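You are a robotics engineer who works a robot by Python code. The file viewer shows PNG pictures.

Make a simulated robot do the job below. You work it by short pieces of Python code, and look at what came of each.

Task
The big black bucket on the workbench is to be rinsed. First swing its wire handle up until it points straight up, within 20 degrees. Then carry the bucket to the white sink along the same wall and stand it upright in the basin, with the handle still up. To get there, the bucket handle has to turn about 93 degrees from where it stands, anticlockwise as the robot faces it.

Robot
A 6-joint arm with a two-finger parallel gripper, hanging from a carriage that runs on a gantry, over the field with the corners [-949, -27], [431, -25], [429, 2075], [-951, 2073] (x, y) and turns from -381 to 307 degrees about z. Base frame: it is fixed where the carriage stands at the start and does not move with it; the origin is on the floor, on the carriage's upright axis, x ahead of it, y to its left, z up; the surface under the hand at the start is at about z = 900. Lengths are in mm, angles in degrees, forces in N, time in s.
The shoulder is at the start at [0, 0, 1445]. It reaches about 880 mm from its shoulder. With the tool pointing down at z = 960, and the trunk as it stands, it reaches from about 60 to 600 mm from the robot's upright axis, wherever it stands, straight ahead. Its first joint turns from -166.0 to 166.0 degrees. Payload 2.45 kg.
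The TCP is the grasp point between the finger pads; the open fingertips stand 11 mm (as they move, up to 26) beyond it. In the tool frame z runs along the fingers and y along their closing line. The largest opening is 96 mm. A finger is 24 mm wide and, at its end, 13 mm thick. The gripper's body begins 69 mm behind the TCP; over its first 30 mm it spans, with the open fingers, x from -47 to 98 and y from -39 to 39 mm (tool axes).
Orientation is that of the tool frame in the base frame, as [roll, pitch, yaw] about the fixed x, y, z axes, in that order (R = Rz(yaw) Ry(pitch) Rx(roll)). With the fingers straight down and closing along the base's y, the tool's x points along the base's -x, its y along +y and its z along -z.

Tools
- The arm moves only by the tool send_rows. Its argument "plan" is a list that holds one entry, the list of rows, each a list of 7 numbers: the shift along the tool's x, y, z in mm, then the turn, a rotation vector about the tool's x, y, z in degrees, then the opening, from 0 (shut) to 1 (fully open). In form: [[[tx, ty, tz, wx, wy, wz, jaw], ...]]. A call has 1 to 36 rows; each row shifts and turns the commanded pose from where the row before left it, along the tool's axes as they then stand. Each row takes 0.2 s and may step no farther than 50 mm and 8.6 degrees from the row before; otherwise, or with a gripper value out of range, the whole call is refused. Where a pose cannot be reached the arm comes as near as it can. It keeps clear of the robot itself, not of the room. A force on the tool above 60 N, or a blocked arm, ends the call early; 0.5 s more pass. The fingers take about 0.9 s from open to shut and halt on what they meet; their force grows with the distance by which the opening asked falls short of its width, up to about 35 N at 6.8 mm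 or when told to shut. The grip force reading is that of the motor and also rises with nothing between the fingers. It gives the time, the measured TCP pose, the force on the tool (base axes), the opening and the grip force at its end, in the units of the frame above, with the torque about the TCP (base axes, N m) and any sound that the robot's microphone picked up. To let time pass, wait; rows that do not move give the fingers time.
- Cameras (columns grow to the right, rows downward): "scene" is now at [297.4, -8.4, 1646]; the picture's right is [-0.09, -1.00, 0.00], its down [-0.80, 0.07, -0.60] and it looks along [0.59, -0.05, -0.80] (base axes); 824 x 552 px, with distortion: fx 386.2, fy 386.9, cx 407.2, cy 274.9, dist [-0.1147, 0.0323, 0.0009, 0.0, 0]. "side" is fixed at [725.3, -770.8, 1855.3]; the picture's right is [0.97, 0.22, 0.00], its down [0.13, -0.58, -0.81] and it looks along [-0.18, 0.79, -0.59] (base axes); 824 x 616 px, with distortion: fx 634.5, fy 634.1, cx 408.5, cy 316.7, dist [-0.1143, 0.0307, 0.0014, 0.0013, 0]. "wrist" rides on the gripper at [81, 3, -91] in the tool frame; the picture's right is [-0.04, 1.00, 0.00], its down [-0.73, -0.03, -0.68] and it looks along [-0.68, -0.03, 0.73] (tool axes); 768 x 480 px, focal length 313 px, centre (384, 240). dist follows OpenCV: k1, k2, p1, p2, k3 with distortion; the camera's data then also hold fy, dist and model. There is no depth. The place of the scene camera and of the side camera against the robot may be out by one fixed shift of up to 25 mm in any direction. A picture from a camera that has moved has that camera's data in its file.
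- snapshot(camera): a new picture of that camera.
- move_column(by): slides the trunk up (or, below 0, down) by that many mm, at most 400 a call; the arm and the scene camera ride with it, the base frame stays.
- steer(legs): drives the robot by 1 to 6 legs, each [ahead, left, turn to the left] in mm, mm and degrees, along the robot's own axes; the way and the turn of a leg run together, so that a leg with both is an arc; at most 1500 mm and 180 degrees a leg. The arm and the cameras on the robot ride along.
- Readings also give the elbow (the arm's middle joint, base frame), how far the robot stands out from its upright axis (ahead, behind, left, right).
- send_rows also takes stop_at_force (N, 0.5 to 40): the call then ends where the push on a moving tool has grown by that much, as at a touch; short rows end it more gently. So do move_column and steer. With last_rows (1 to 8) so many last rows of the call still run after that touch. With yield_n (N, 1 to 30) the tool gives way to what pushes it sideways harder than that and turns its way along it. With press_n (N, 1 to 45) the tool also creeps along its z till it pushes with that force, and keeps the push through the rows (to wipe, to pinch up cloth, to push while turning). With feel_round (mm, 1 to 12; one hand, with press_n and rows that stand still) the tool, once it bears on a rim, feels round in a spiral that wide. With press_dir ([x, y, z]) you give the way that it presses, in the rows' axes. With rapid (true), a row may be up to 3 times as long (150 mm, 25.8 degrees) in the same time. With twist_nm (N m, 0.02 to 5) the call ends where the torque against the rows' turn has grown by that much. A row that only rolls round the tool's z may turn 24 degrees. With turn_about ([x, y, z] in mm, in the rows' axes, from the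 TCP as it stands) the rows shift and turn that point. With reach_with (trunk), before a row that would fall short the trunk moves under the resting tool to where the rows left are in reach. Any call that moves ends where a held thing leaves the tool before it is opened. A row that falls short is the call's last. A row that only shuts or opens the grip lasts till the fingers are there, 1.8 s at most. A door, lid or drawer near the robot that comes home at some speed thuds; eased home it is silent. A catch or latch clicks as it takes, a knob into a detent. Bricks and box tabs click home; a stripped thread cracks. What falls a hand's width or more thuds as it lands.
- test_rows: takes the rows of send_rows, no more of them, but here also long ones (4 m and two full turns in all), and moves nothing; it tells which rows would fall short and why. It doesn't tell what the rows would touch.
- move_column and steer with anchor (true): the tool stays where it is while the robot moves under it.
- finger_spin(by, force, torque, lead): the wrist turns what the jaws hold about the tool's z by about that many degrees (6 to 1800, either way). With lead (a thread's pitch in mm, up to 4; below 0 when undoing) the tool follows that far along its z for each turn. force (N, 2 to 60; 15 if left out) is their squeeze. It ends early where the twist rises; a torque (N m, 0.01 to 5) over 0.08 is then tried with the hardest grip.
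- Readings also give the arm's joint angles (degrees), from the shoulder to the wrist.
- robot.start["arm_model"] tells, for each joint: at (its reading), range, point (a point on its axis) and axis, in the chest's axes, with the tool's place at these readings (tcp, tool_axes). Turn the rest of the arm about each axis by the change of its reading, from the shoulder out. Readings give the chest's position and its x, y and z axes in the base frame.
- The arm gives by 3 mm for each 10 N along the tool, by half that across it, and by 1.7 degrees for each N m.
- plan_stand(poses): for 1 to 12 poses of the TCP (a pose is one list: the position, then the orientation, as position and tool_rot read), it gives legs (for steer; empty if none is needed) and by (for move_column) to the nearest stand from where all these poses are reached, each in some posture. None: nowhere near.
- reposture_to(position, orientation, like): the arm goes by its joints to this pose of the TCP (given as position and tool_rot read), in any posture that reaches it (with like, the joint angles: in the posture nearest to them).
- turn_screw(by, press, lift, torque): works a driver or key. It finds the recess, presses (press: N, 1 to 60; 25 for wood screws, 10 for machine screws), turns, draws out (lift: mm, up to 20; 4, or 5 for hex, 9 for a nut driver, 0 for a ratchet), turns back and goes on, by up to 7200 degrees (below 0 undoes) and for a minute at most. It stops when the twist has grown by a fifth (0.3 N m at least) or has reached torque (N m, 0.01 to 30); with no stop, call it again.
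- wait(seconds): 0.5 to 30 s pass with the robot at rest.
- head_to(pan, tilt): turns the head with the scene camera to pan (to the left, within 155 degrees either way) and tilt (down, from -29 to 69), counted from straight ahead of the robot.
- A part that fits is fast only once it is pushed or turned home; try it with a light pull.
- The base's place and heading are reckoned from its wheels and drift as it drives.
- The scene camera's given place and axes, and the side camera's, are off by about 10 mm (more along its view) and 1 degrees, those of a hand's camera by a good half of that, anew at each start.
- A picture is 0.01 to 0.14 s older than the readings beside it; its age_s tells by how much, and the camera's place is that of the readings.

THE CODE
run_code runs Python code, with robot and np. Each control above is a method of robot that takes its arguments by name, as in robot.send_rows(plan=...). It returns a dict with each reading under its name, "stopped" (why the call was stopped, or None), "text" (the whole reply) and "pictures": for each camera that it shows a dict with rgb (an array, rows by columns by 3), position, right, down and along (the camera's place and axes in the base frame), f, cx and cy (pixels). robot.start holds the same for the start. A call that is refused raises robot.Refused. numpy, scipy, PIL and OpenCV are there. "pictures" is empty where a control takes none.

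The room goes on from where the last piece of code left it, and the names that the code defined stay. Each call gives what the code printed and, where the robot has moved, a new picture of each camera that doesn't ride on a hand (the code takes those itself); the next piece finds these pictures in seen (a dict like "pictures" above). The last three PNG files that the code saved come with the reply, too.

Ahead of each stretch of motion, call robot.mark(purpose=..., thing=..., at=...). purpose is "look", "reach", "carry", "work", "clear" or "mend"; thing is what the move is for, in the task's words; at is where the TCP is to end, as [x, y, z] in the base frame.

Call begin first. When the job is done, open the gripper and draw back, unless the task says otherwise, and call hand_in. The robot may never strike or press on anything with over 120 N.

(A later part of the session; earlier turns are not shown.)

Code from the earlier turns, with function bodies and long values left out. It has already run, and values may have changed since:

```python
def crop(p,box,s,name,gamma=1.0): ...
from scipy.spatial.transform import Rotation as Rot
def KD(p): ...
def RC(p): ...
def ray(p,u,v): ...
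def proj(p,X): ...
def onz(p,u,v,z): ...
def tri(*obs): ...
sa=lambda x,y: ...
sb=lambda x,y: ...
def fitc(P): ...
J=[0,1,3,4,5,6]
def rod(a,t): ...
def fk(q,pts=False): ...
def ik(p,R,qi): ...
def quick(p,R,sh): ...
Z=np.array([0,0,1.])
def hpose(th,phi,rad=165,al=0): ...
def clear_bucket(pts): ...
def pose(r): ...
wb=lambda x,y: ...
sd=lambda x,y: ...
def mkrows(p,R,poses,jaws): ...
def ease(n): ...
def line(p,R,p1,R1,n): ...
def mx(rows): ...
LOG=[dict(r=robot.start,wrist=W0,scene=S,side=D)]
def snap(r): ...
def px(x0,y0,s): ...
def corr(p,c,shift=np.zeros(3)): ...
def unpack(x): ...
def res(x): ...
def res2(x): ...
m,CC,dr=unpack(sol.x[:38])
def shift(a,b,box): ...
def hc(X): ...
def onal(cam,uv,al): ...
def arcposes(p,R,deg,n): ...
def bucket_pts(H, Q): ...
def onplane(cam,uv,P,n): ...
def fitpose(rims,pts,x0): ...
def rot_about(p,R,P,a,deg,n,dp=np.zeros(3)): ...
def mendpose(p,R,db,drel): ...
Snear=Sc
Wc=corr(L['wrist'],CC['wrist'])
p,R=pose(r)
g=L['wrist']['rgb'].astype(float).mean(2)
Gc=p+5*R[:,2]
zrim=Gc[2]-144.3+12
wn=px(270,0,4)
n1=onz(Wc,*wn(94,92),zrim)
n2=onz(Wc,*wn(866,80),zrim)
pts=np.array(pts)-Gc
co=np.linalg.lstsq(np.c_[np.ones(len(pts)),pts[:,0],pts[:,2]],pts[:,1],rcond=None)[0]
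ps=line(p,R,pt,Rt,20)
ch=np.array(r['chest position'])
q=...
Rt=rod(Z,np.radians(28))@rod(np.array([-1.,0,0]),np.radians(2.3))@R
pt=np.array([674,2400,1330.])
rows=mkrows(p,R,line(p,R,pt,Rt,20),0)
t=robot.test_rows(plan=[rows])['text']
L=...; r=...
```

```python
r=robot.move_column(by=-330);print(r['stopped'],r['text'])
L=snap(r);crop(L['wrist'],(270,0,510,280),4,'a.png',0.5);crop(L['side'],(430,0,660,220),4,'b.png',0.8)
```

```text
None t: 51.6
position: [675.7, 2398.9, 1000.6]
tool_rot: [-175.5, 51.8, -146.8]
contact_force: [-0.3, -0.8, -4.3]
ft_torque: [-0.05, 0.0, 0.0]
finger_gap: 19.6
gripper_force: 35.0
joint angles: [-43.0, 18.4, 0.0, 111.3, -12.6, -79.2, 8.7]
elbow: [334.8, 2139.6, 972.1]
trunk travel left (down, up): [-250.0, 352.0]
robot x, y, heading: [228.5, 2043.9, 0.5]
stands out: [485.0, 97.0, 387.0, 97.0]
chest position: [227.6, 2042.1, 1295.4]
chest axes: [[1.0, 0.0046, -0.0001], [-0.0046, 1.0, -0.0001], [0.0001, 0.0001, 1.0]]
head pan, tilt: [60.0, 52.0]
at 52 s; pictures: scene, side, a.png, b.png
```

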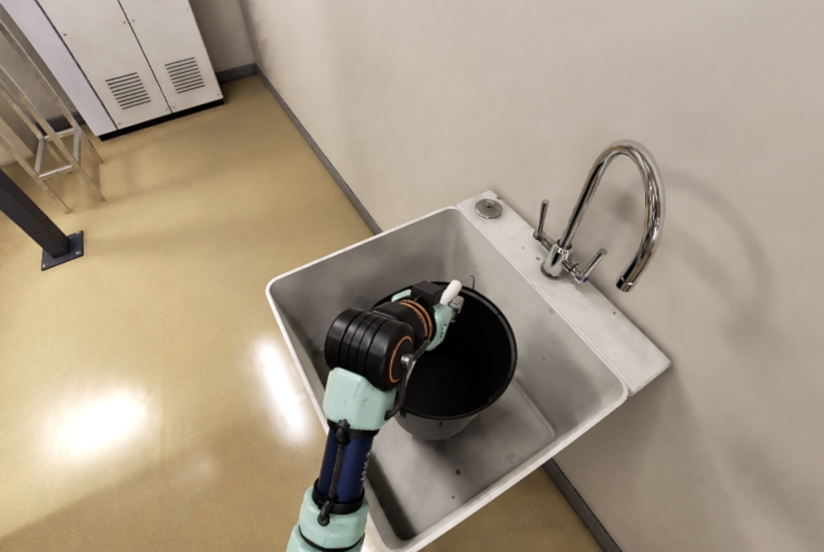

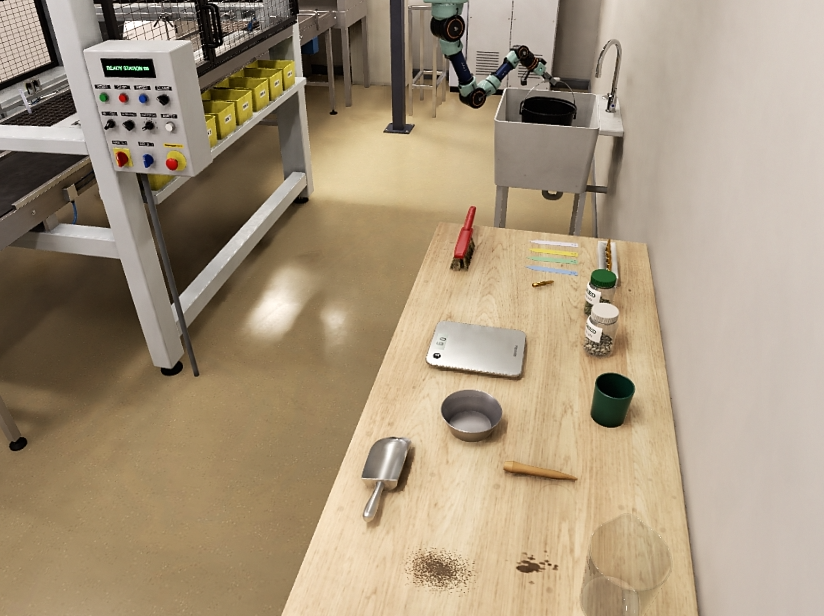

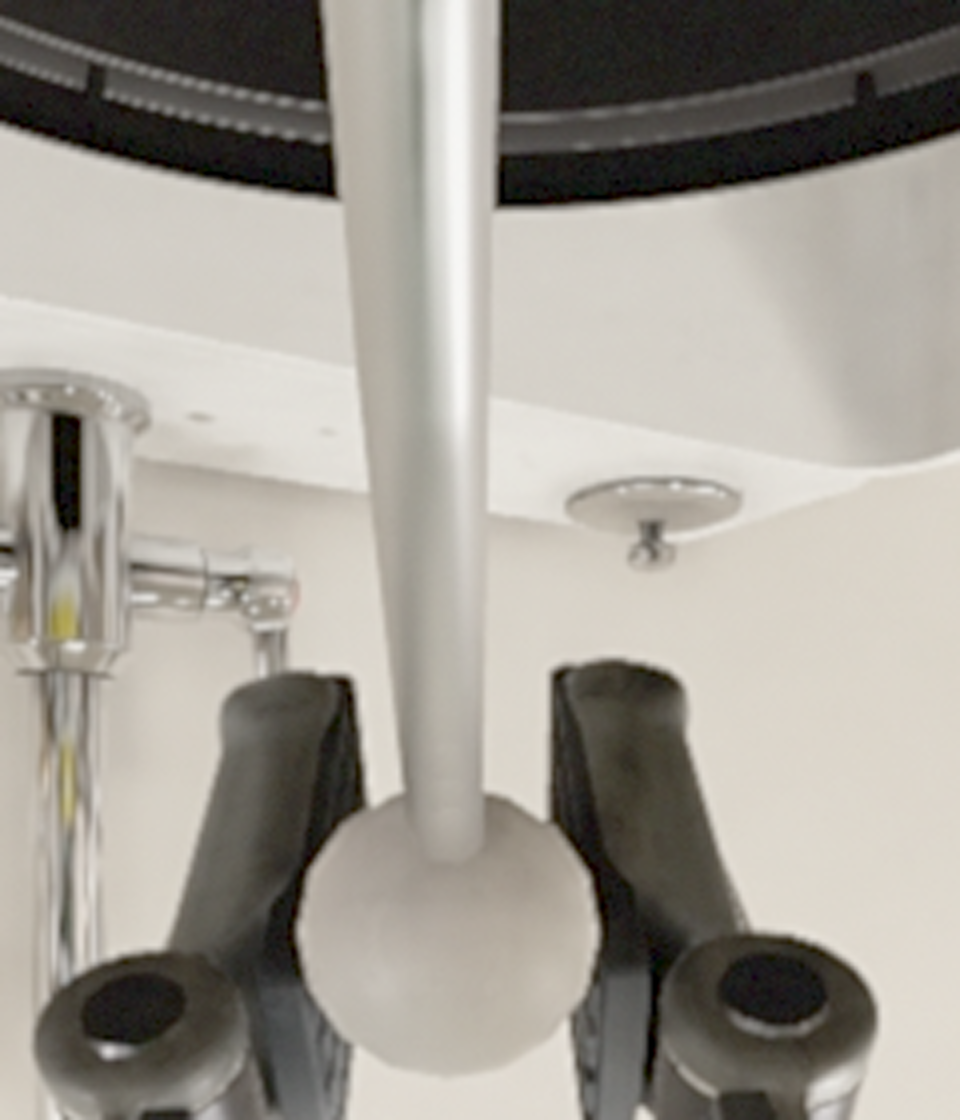

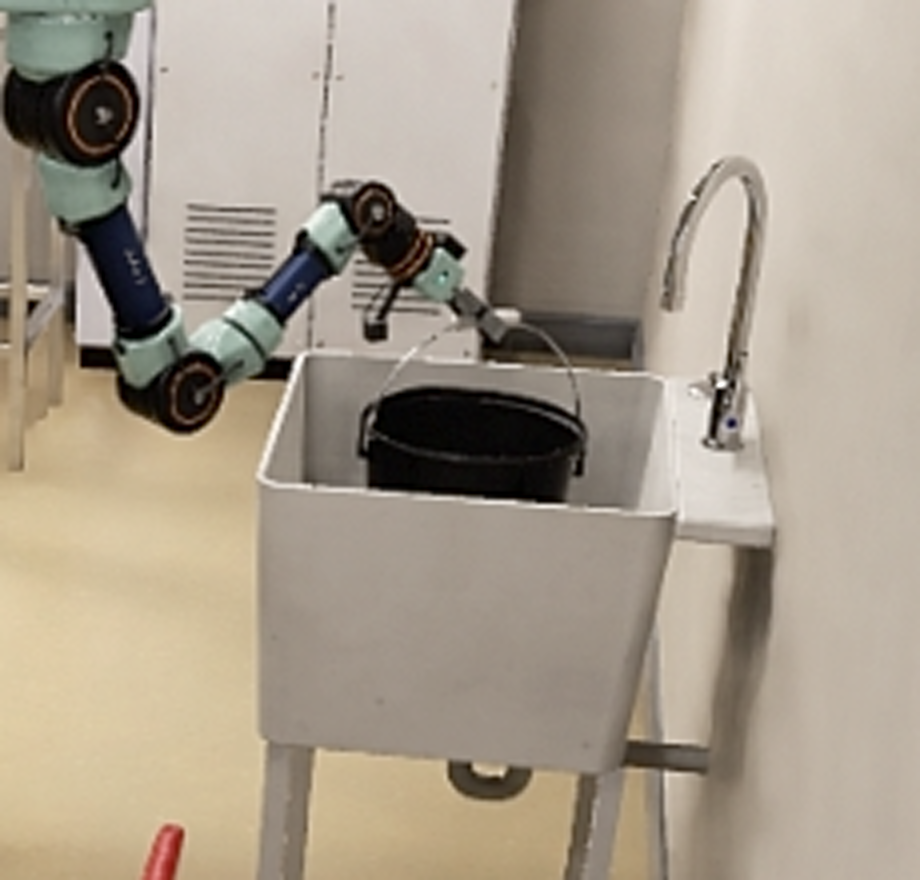

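```python
Sc=corr(L['scene'],CC['scene'])
print(tri((Sc,458,472),(Snear,426,457)),tri((Sc,553,437),(Snear,521,464)))
p,R=pose(r)
d=R.T@(-Z)
rows=[[*map(float,d*s),0,0,0,0] for s in [5]*9+[2]*24]
r=robot.send_rows(plan=[rows],stop_at_force=4);print(r['stopped'],r['text'])
L=snap(r);crop(L['wrist'],(270,0,510,280),4,'a.png',0.5);crop(L['side'],(430,0,660,220),4,'b.png',0.8)
```

```text
(array([ 462.7, 2128.1, 1688.5]), [33.3, 33.3]) (array([ 903.5, 2162.2,  513.8]), [0.7, 0.7])
stopped in row 18: the force on the tool changed by as much as was asked; the commanded pose now lies on the row's line, as far along as the tool got t: 55.7
position: [676.4, 2398.6, 942.7]
tool_rot: [-175.5, 51.8, -146.8]
contact_force: [-0.5, 0.6, -3.6]
ft_torque: [0.05, -0.1, 0.0]
finger_gap: 19.6
gripper_force: 35.0
joint angles: [-42.9, 14.0, 0.0, 105.7, -13.2, -69.4, 11.0]
elbow: [315.7, 2126.3, 959.1]
joints allow a turn about the tool's z of: [160.0, -180.0]
trunk travel left (down, up): [-249.0, 353.0]
robot x, y, heading: [228.5, 2043.9, 0.5]
stands out: [485.0, 97.0, 387.0, 97.0]
chest position: [227.6, 2042.1, 1295.3]
chest axes: [[1.0, 0.0046, -0.0002], [-0.0046, 1.0, -0.0001], [0.0002, 0.0001, 1.0]]
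head pan, tilt: [60.0, 52.0]
stopped in row 18: the force on the tool changed by as much as was asked; the commanded pose now lies on the row's line, as far along as the tool got
at 56 s; pictures: scene, side, a.png, b.png
```

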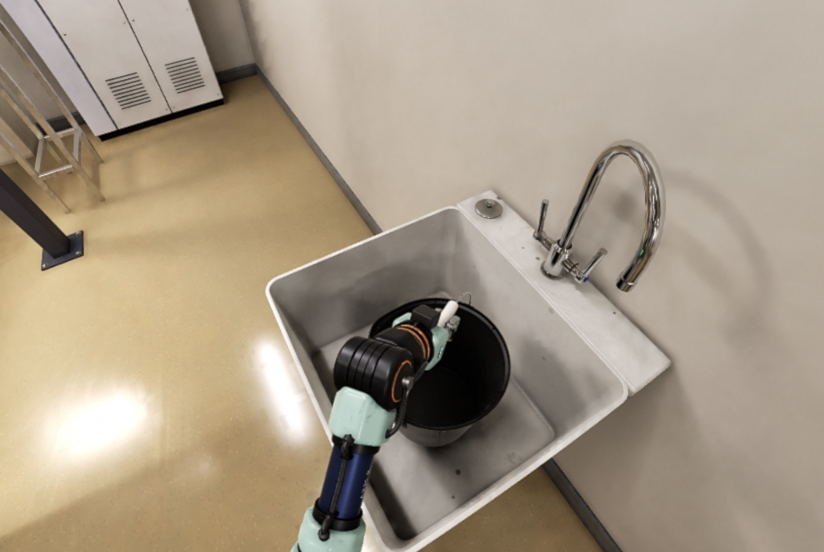

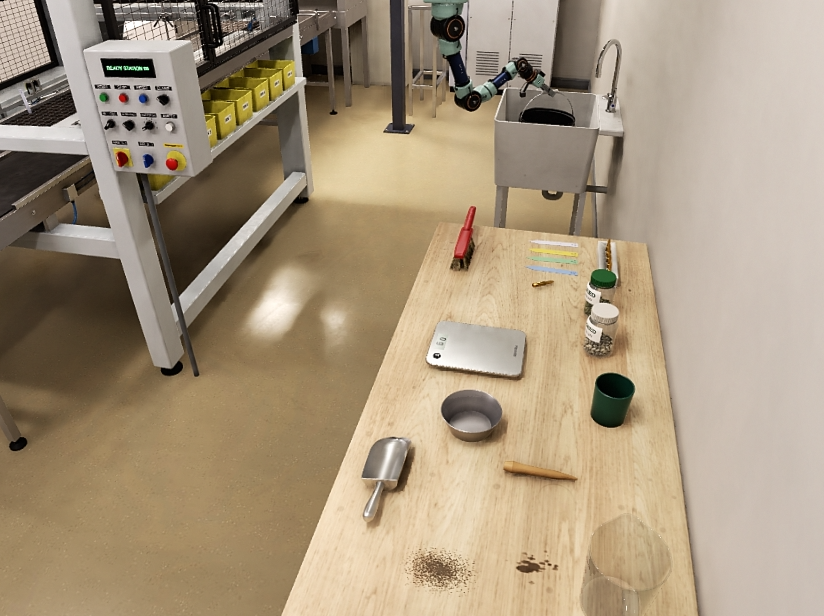

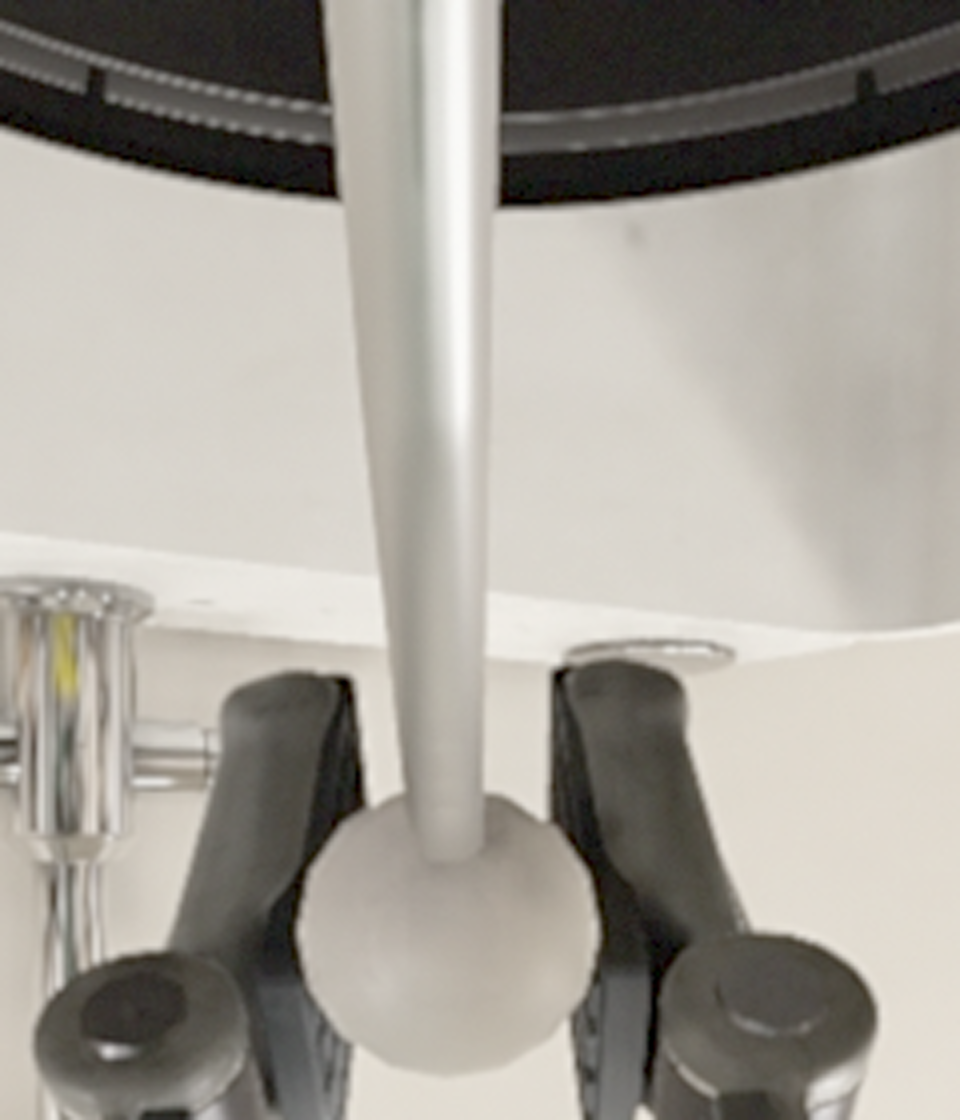

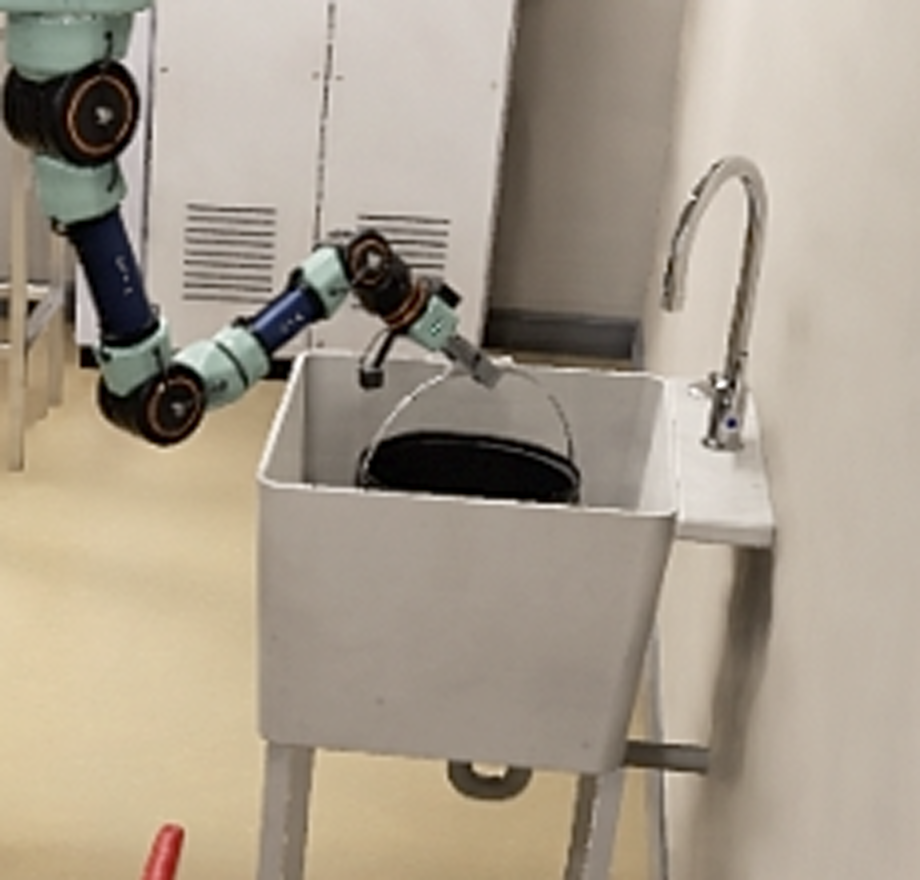

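```python
r=robot.send_rows(plan=[[[*map(float,d*1.0),0,0,0,0]]*2+[[0,0,0,0,0,0,0]]*3]);print(r['stopped'],r['text'])
L=snap(r);crop(L['wrist'],(270,0,510,280),4,'a.png',0.5)
g=L['wrist']['rgb'].astype(float).mean(2)
for v in [5,20,40,100,150,190]: print(v,np.round(g[v,345:400]).astype(int).tolist())
```

```text
None t: 56.7
position: [676.0, 2398.5, 942.5]
tool_rot: [-175.5, 51.9, -146.8]
contact_force: [-1.9, -1.0, 2.2]
mean force: [-1.33, -0.88, 1.87]
ft_torque: [0.03, -0.07, 0.03]
finger_gap: 19.6
gripper_force: 34.9
joint angles: [-43.0, 13.9, 0.0, 105.8, -13.2, -69.3, 11.1]
elbow: [316.0, 2121.6, 959.2]
joints allow a turn about the tool's z of: [160.0, -180.0]
trunk travel left (down, up): [-249.0, 353.0]
robot x, y, heading: [228.5, 2043.9, 0.5]
stands out: [485.0, 97.0, 387.0, 97.0]
chest position: [227.7, 2042.2, 1295.4]
chest axes: [[1.0, 0.0046, -0.0001], [-0.0046, 1.0, 0.0], [0.0001, 0.0, 1.0]]
head pan, tilt: [60.0, 52.0]
5 [5, 6, 5, 5, 2, 14, 74, 129, 134, 128, 129, 128, 130, 131, 133, 136, 137, 140, 140, 137, 135, 131, 129, 125, 127, 128, 124, 109, 93, 94, 118, 153, 178, 190, 196, 204, 218, 236, 246, 247, 243, 228, 203, 178, 160, 150, 142, 143, 135, 83, 18, 2, 4, 6, 4]
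20 [5, 6, 6, 6, 5, 3, 6, 53, 103, 130, 130, 128, 129, 130, 131, 132, 134, 134, 135, 132, 132, 127, 126, 122, 120, 123, 121, 110, 95, 90, 105, 144, 176, 192, 198, 207, 221, 239, 247, 250, 247, 235, 206, 180, 161, 149, 142, 145, 140, 81, 14, 3, 5, 6, 6]
40 [3, 3, 2, 3, 3, 3, 3, 0, 12, 78, 134, 135, 127, 126, 127, 127, 129, 129, 130, 127, 130, 127, 123, 120, 117, 116, 117, 115, 106, 101, 113, 145, 174, 191, 199, 207, 220, 237, 248, 251, 250, 241, 212, 181, 161, 150, 144, 141, 123, 66, 9, 2, 3, 3, 3]
100 [176, 177, 178, 179, 178, 178, 178, 180, 180, 180, 180, 180, 181, 185, 178, 136, 117, 119, 121, 123, 125, 127, 126, 124, 121, 117, 114, 111, 108, 107, 107, 113, 123, 136, 152, 165, 180, 197, 220, 245, 251, 240, 210, 181, 160, 151, 148, 156, 174, 180, 178, 177, 178, 178, 180]
150 [215, 216, 216, 216, 215, 215, 215, 215, 215, 216, 214, 215, 214, 214, 215, 214, 215, 217, 216, 217, 189, 134, 110, 108, 101, 97, 92, 93, 96, 101, 106, 113, 119, 126, 130, 132, 133, 137, 141, 147, 156, 159, 159, 155, 150, 150, 179, 214, 219, 217, 220, 222, 223, 224, 223]
190 [21, 21, 21, 21, 14, 6, 5, 7, 7, 9, 6, 5, 7, 5, 8, 64, 141, 194, 197, 191, 191, 188, 192, 195, 184, 116, 71, 75, 80, 88, 96, 104, 110, 116, 121, 126, 128, 129, 130, 127, 126, 123, 117, 114, 106, 130, 181, 191, 187, 186, 185, 186, 187, 187, 188]
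at 57 s; pictures: scene, side, a.png
```

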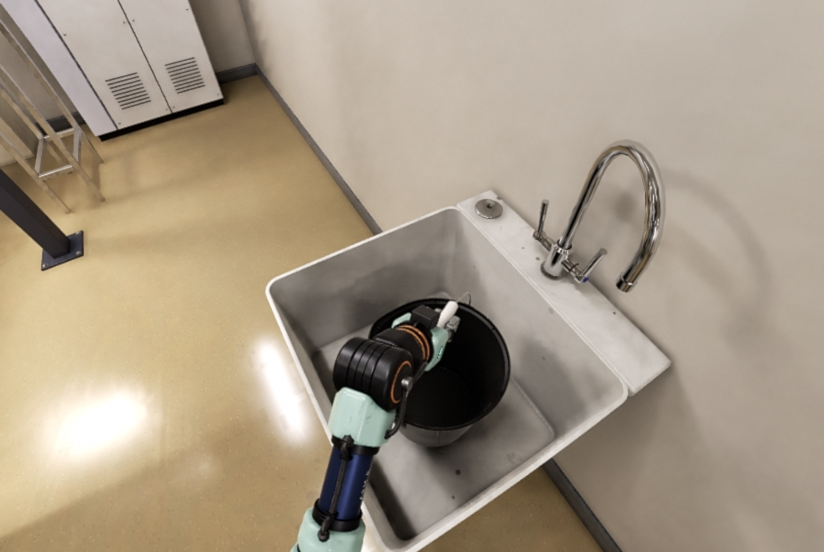

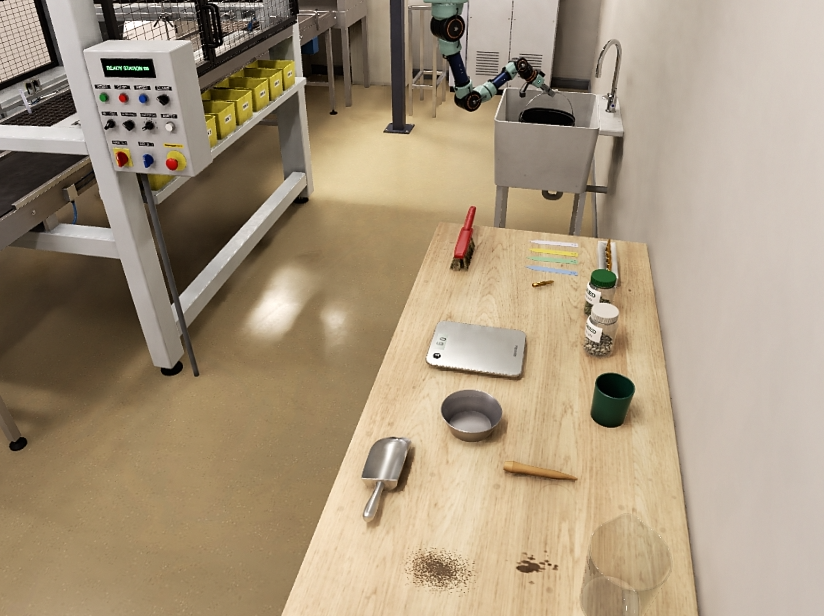

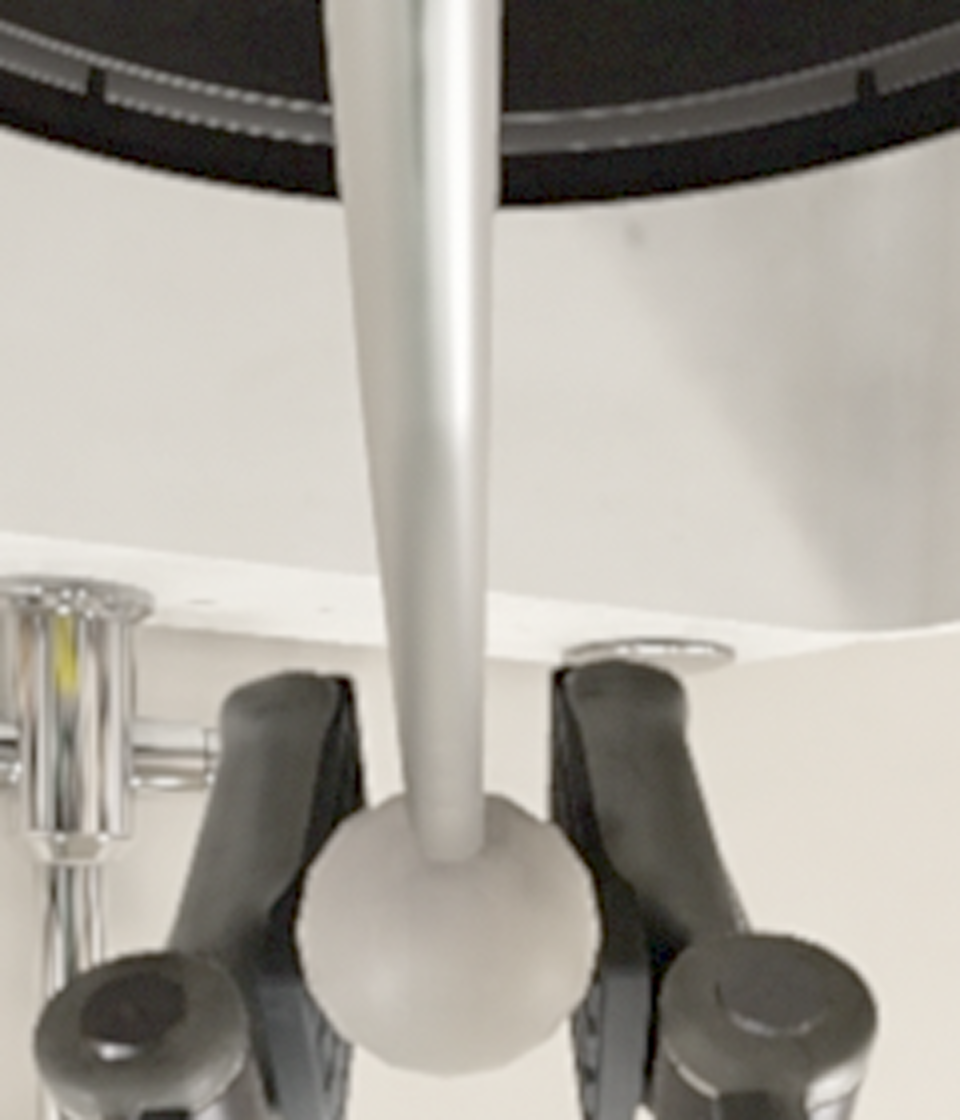

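```python
Wc=corr(L['wrist'],CC['wrist']);p,R=pose(r);pts=[]
for v,a,b in [(5,350.9,394.2),(20,352.2,394.1),(40,353.8,393.9),(100,359.7,392.4),(150,365.5,391),(190,369.9,390.3)]:
    dep=5.0*Wc['f']/(b-a);o,dd=ray(Wc,(a+b)/2,v);pts.append(o+dd*dep/(dd@Wc['along']))
Gc=p+5*R[:,2];zrim=Gc[2]-144.3+12
n1=onz(Wc,*wn(96,84),zrim);n2=onz(Wc,*wn(866,87),zrim)
pts.append((n1+n2)/2);pts=(np.array(pts)-Gc)@rod(Z,np.radians(29.5))
co=np.linalg.lstsq(np.c_[np.ones(len(pts)),pts[:,0],pts[:,2]],pts[:,1],rcond=None)[0];print(co[0],'yaw',np.degrees(co[1]),'lean',np.degrees(co[2]))
if abs(np.degrees(co[2]))<1.5:
    out=p-110*R[:,2]+Z*110
    robot.mark(purpose='clear',thing='bucket',at=[float(v) for v in out])
    r=robot.send_rows(plan=[[[0,0,0,0,0,0,j] for j in (0.2,0.26,0.45)]]);print(r['stopped'],r['text'])
    La=snap(r);crop(La['wrist'],(270,0,510,280),4,'a.png',0.5)
    r=robot.wait(seconds=2);print(r['mean force'])
    L=snap(r);crop(L['wrist'],(270,0,510,280),4,'b.png',0.5)
```

```text
-0.8228890740580418 yaw -0.37211702959314885 lean -0.16931555495241904
None t: 59.0
position: [675.9, 2398.4, 943.0]
tool_rot: [-175.5, 52.0, -146.8]
contact_force: [-0.1, 0.1, 0.0]
mean force: [0.11, -0.1, -0.49]
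ft_torque: [0.0, -0.04, 0.0]
finger_gap: 42.9
gripper_force: 0.0
joint angles: [-43.0, 13.8, 0.0, 105.9, -13.2, -69.2, 11.1]
elbow: [316.7, 2122.9, 961.6]
joints allow a turn about the tool's z of: [160.0, -180.0]
trunk travel left (down, up): [-249.0, 353.0]
robot x, y, heading: [228.5, 2043.9, 0.5]
stands out: [490.0, 97.0, 397.0, 97.0]
chest position: [227.7, 2042.2, 1295.3]
chest axes: [[1.0, 0.0046, 0.0], [-0.0046, 1.0, 0.0], [0.0, 0.0, 1.0]]
head pan, tilt: [60.0, 52.0]
[-0.01, 0.0, 0.09]
at 61 s; pictures: scene, side, a.png, b.png
```

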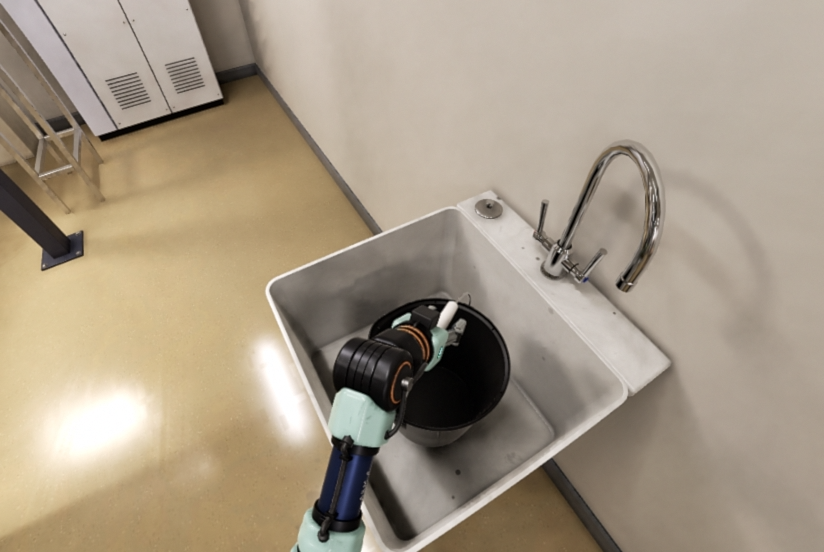

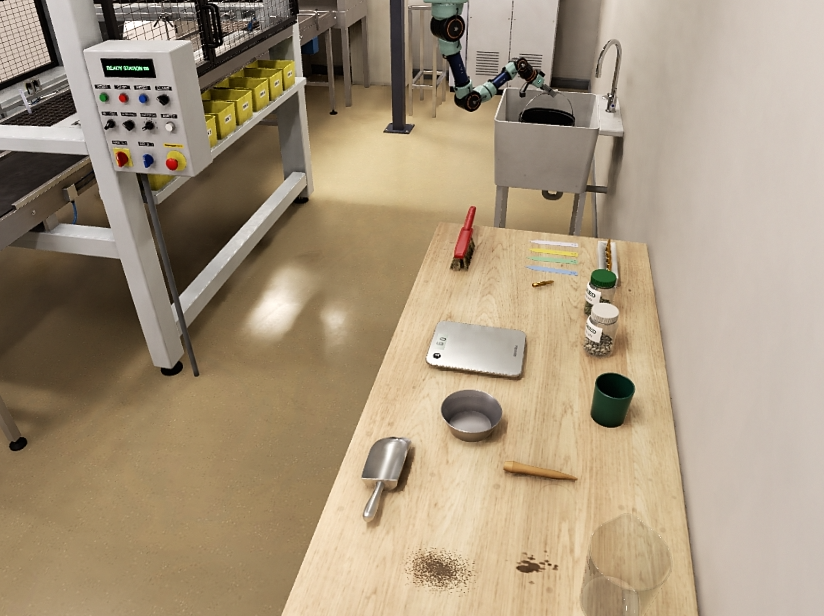

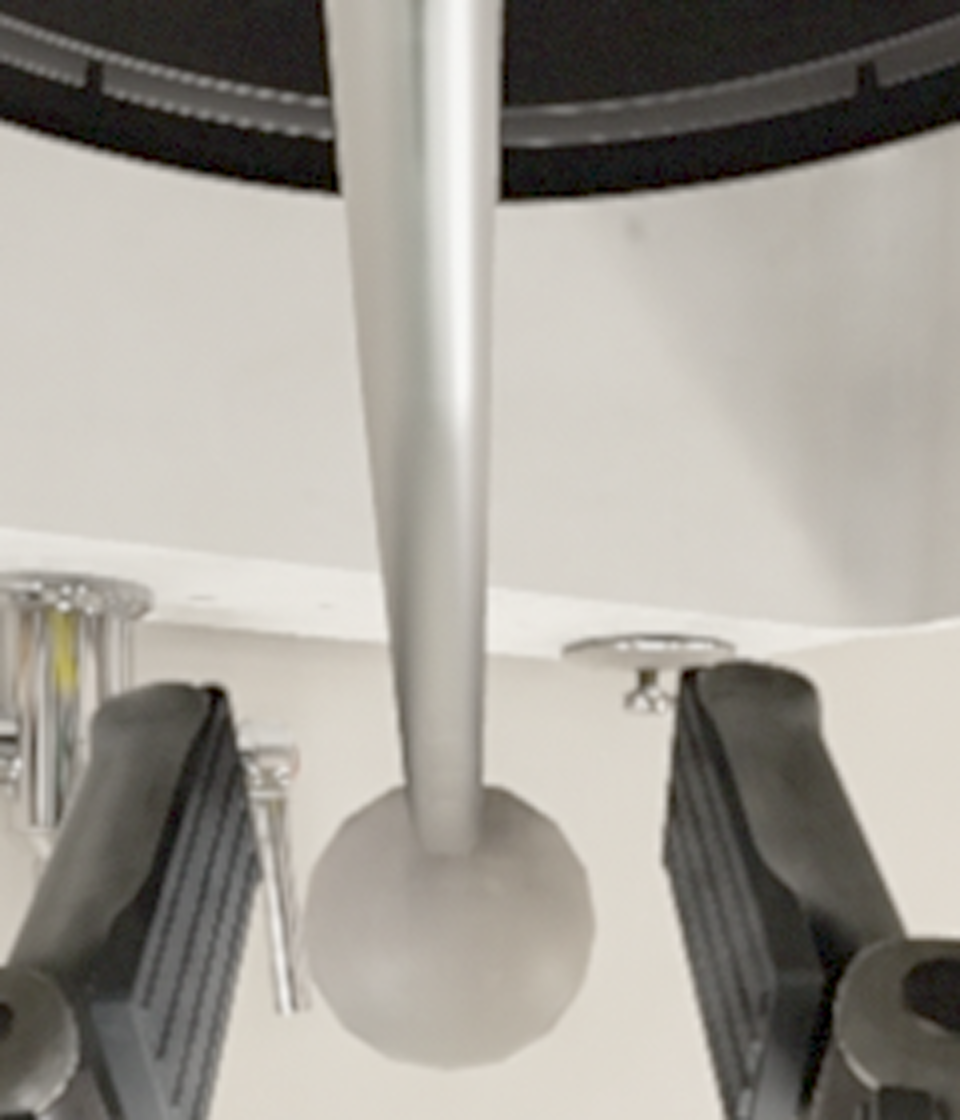

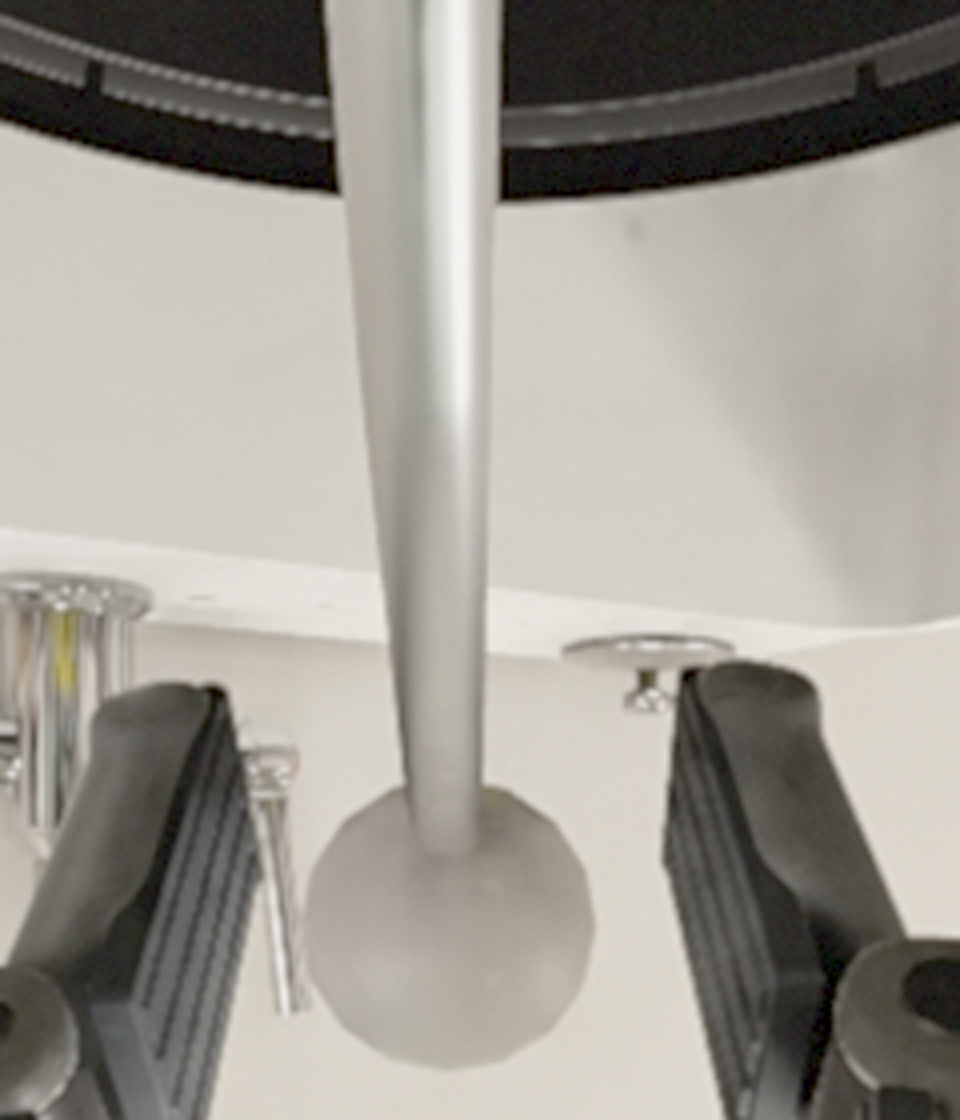

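```python
p,R=pose(r);out=p-100*R[:,2]+Z*120
rows=mkrows(p,R,line(p,R,out,R,9),list(np.minimum(1,0.45+0.12*np.arange(1,10))))
t=robot.test_rows(plan=[rows])['text'];print(t,out,mx(rows))
q=np.array(r['joint angles'])[J];ch=np.array(r['chest position'])
for a,b in line(p,R,out,R,4):
    q,e=ik(a-ch,b,q);print(q,fk(q,True)[2]+ch)
if 'every row' in t:
    robot.mark(purpose='clear',thing='bucket',at=[float(v) for v in out])
    r=robot.send_rows(plan=[rows]);print(r['stopped'],r['text'])
    La=snap(r);r=robot.wait(seconds=2);L=snap(r)
    crop(L['wrist'],(0,0,768,480),1,'a.png',0.7);crop(L['side'],(430,0,660,220),4,'b.png',0.8);crop(L['scene'],(330,240,570,480),4,'c.png',0.6)
```

```text
every row is in reach [ 606.  2361.9 1124.5] (np.float64(32.98367256889891), np.float64(0.0))
[-43.6  14.  110.3 -13.  -73.8  10.2] [ 315.5 2125.7  960.7]
[-44.8  16.6 122.  -13.5 -87.8   7.9] [ 324.  2138.   966.4]
[ -46.3   22.4  131.2  -15.  -102.7    4.9] [ 344.2 2164.2  981.9]
[ -46.9   25.2  133.7  -15.8 -107.8    3.7] [ 353.1 2176.1  990.4]
None t: 63.2
position: [606.5, 2362.9, 1122.2]
tool_rot: [-175.3, 51.9, -146.6]
contact_force: [-0.2, -0.6, 0.7]
ft_torque: [0.0, -0.02, -0.03]
finger_gap: 96.0
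gripper_force: 0.0
joint angles: [-46.8, 24.9, 0.0, 133.4, -16.0, -107.3, 3.8]
elbow: [350.4, 2173.9, 992.4]
joints allow a turn about the tool's z of: [160.0, -170.0]
trunk travel left (down, up): [-249.0, 353.0]
robot x, y, heading: [228.5, 2043.9, 0.5]
stands out: [423.0, 97.0, 380.0, 97.0]
chest position: [227.7, 2042.2, 1295.3]
chest axes: [[1.0, 0.0046, 0.0], [-0.0046, 1.0, 0.0], [0.0, 0.0, 1.0]]
head pan, tilt: [60.0, 52.0]
at 65 s; pictures: scene, side, a.png, b.png, c.png
```

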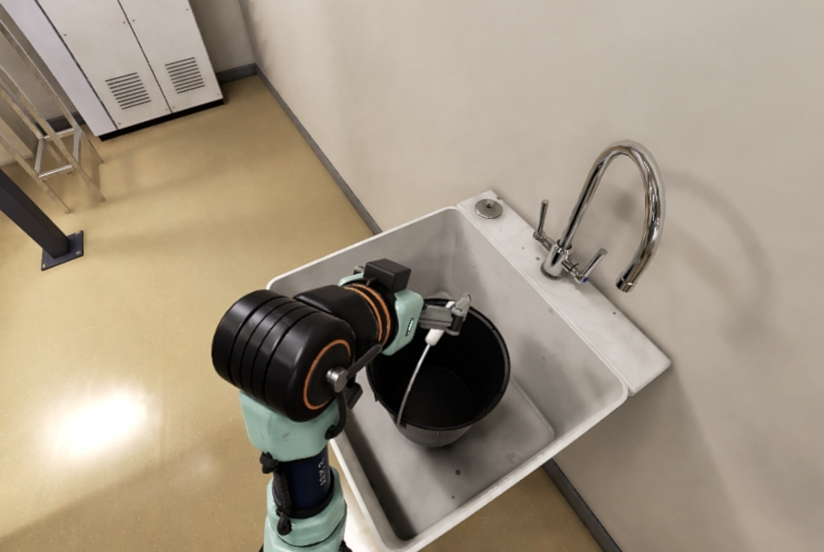

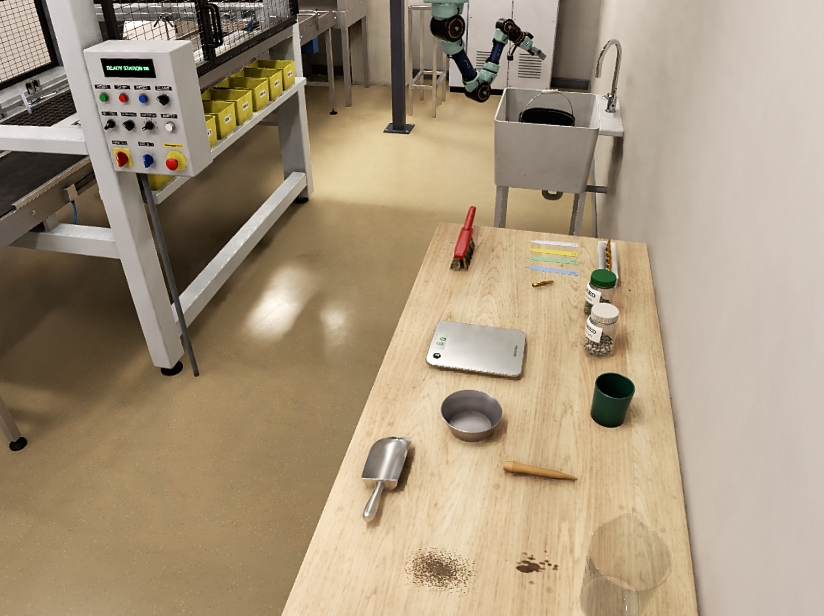

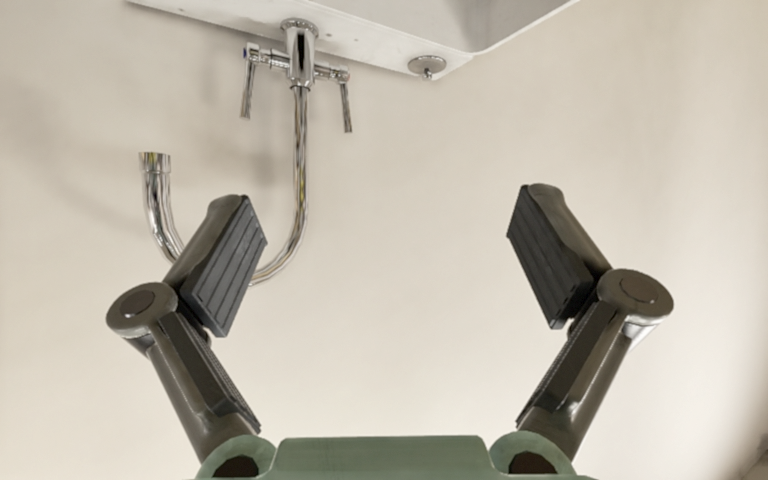

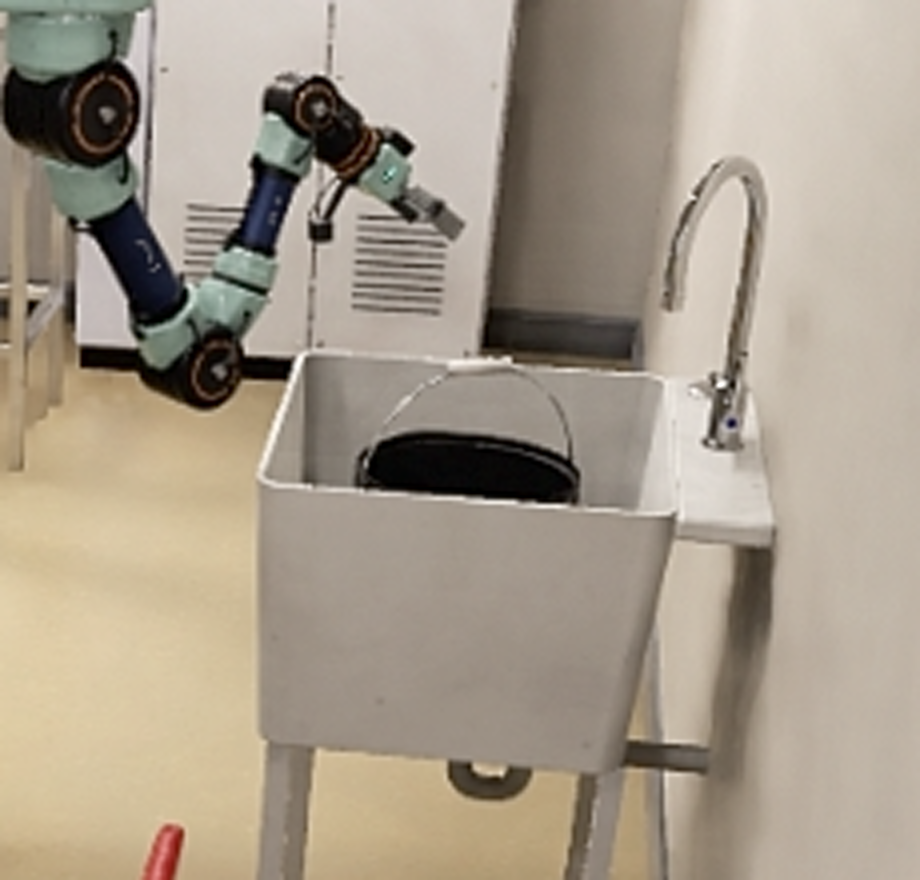

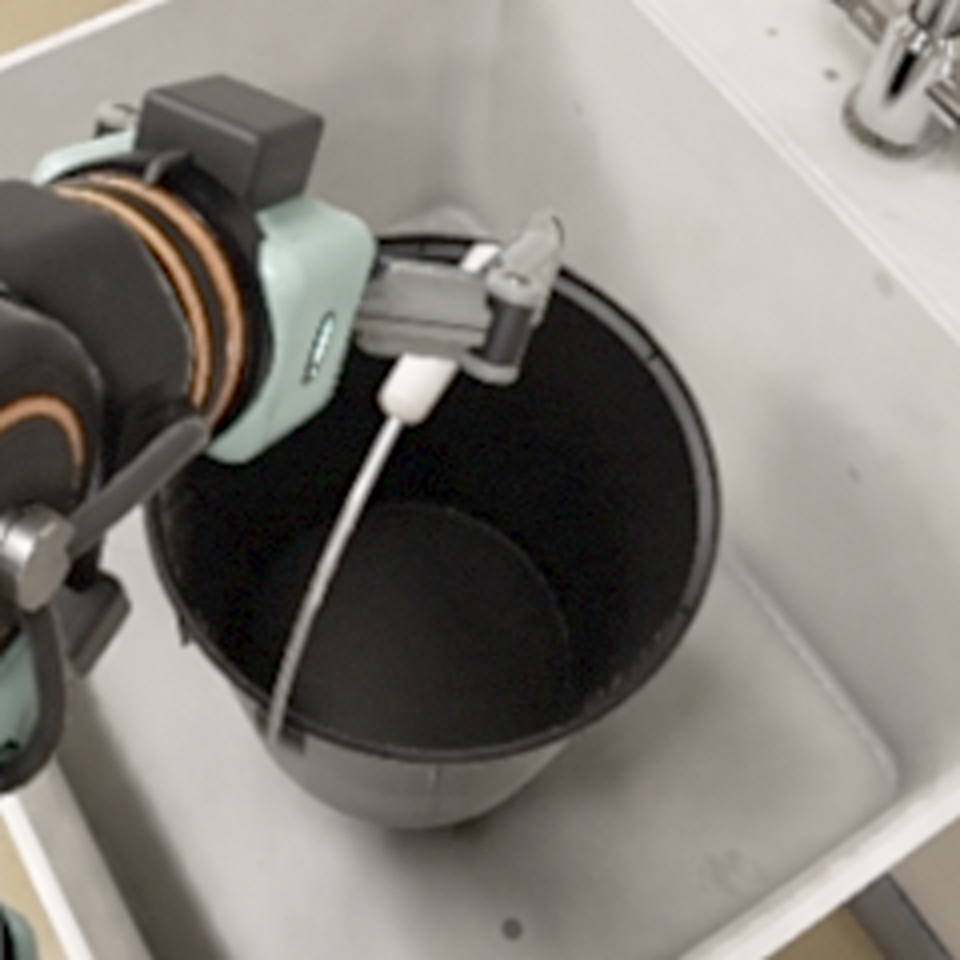

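```python
Sc=corr(L['scene'],CC['scene']);s7=px(330,240,4);zr=942.7-1291.5+1165.7
c,e=fitc([onz(Sc,*s7(*q),zr) for q in [(400,234),(620,303),(690,397),(720,510),(700,600),(147,520),(170,592)]]);print(c,e)
gm=(onz(Sc,*s7(403,412),940)+onz(Sc,*s7(488,252),940))/2;print(gm)
nrm=rod(Z,np.radians(29.5))[:,1];print('lean deg',np.degrees(np.arcsin(((gm[:2]-c[:2])@nrm[:2])/144.3)))
for n_,b in [('cup',(585,365,640,430)),('jars',(578,265,625,360)),('brush',(445,225,480,272)),('jug',(595,505,680,615))]: print(n_,shift(LOG[0]['side'],L['side'],b))
```

```text
[ 679.8 2379.4  136.7] 1.417994880583592
[ 681.5 2383.6  940. ]
lean deg 1.1174226771578222
cup [0.07999999821186066, 0.019999999552965164]
jars [-0.009999999776482582, 0.03999999910593033]
brush [0.14000000059604645, -0.23999999463558197]
jug [0.12999999523162842, 0.6499999761581421]
at 65 s; pictures: none, as the robot has not moved
```

Request:
hand_in()

```text
Handed in.
```

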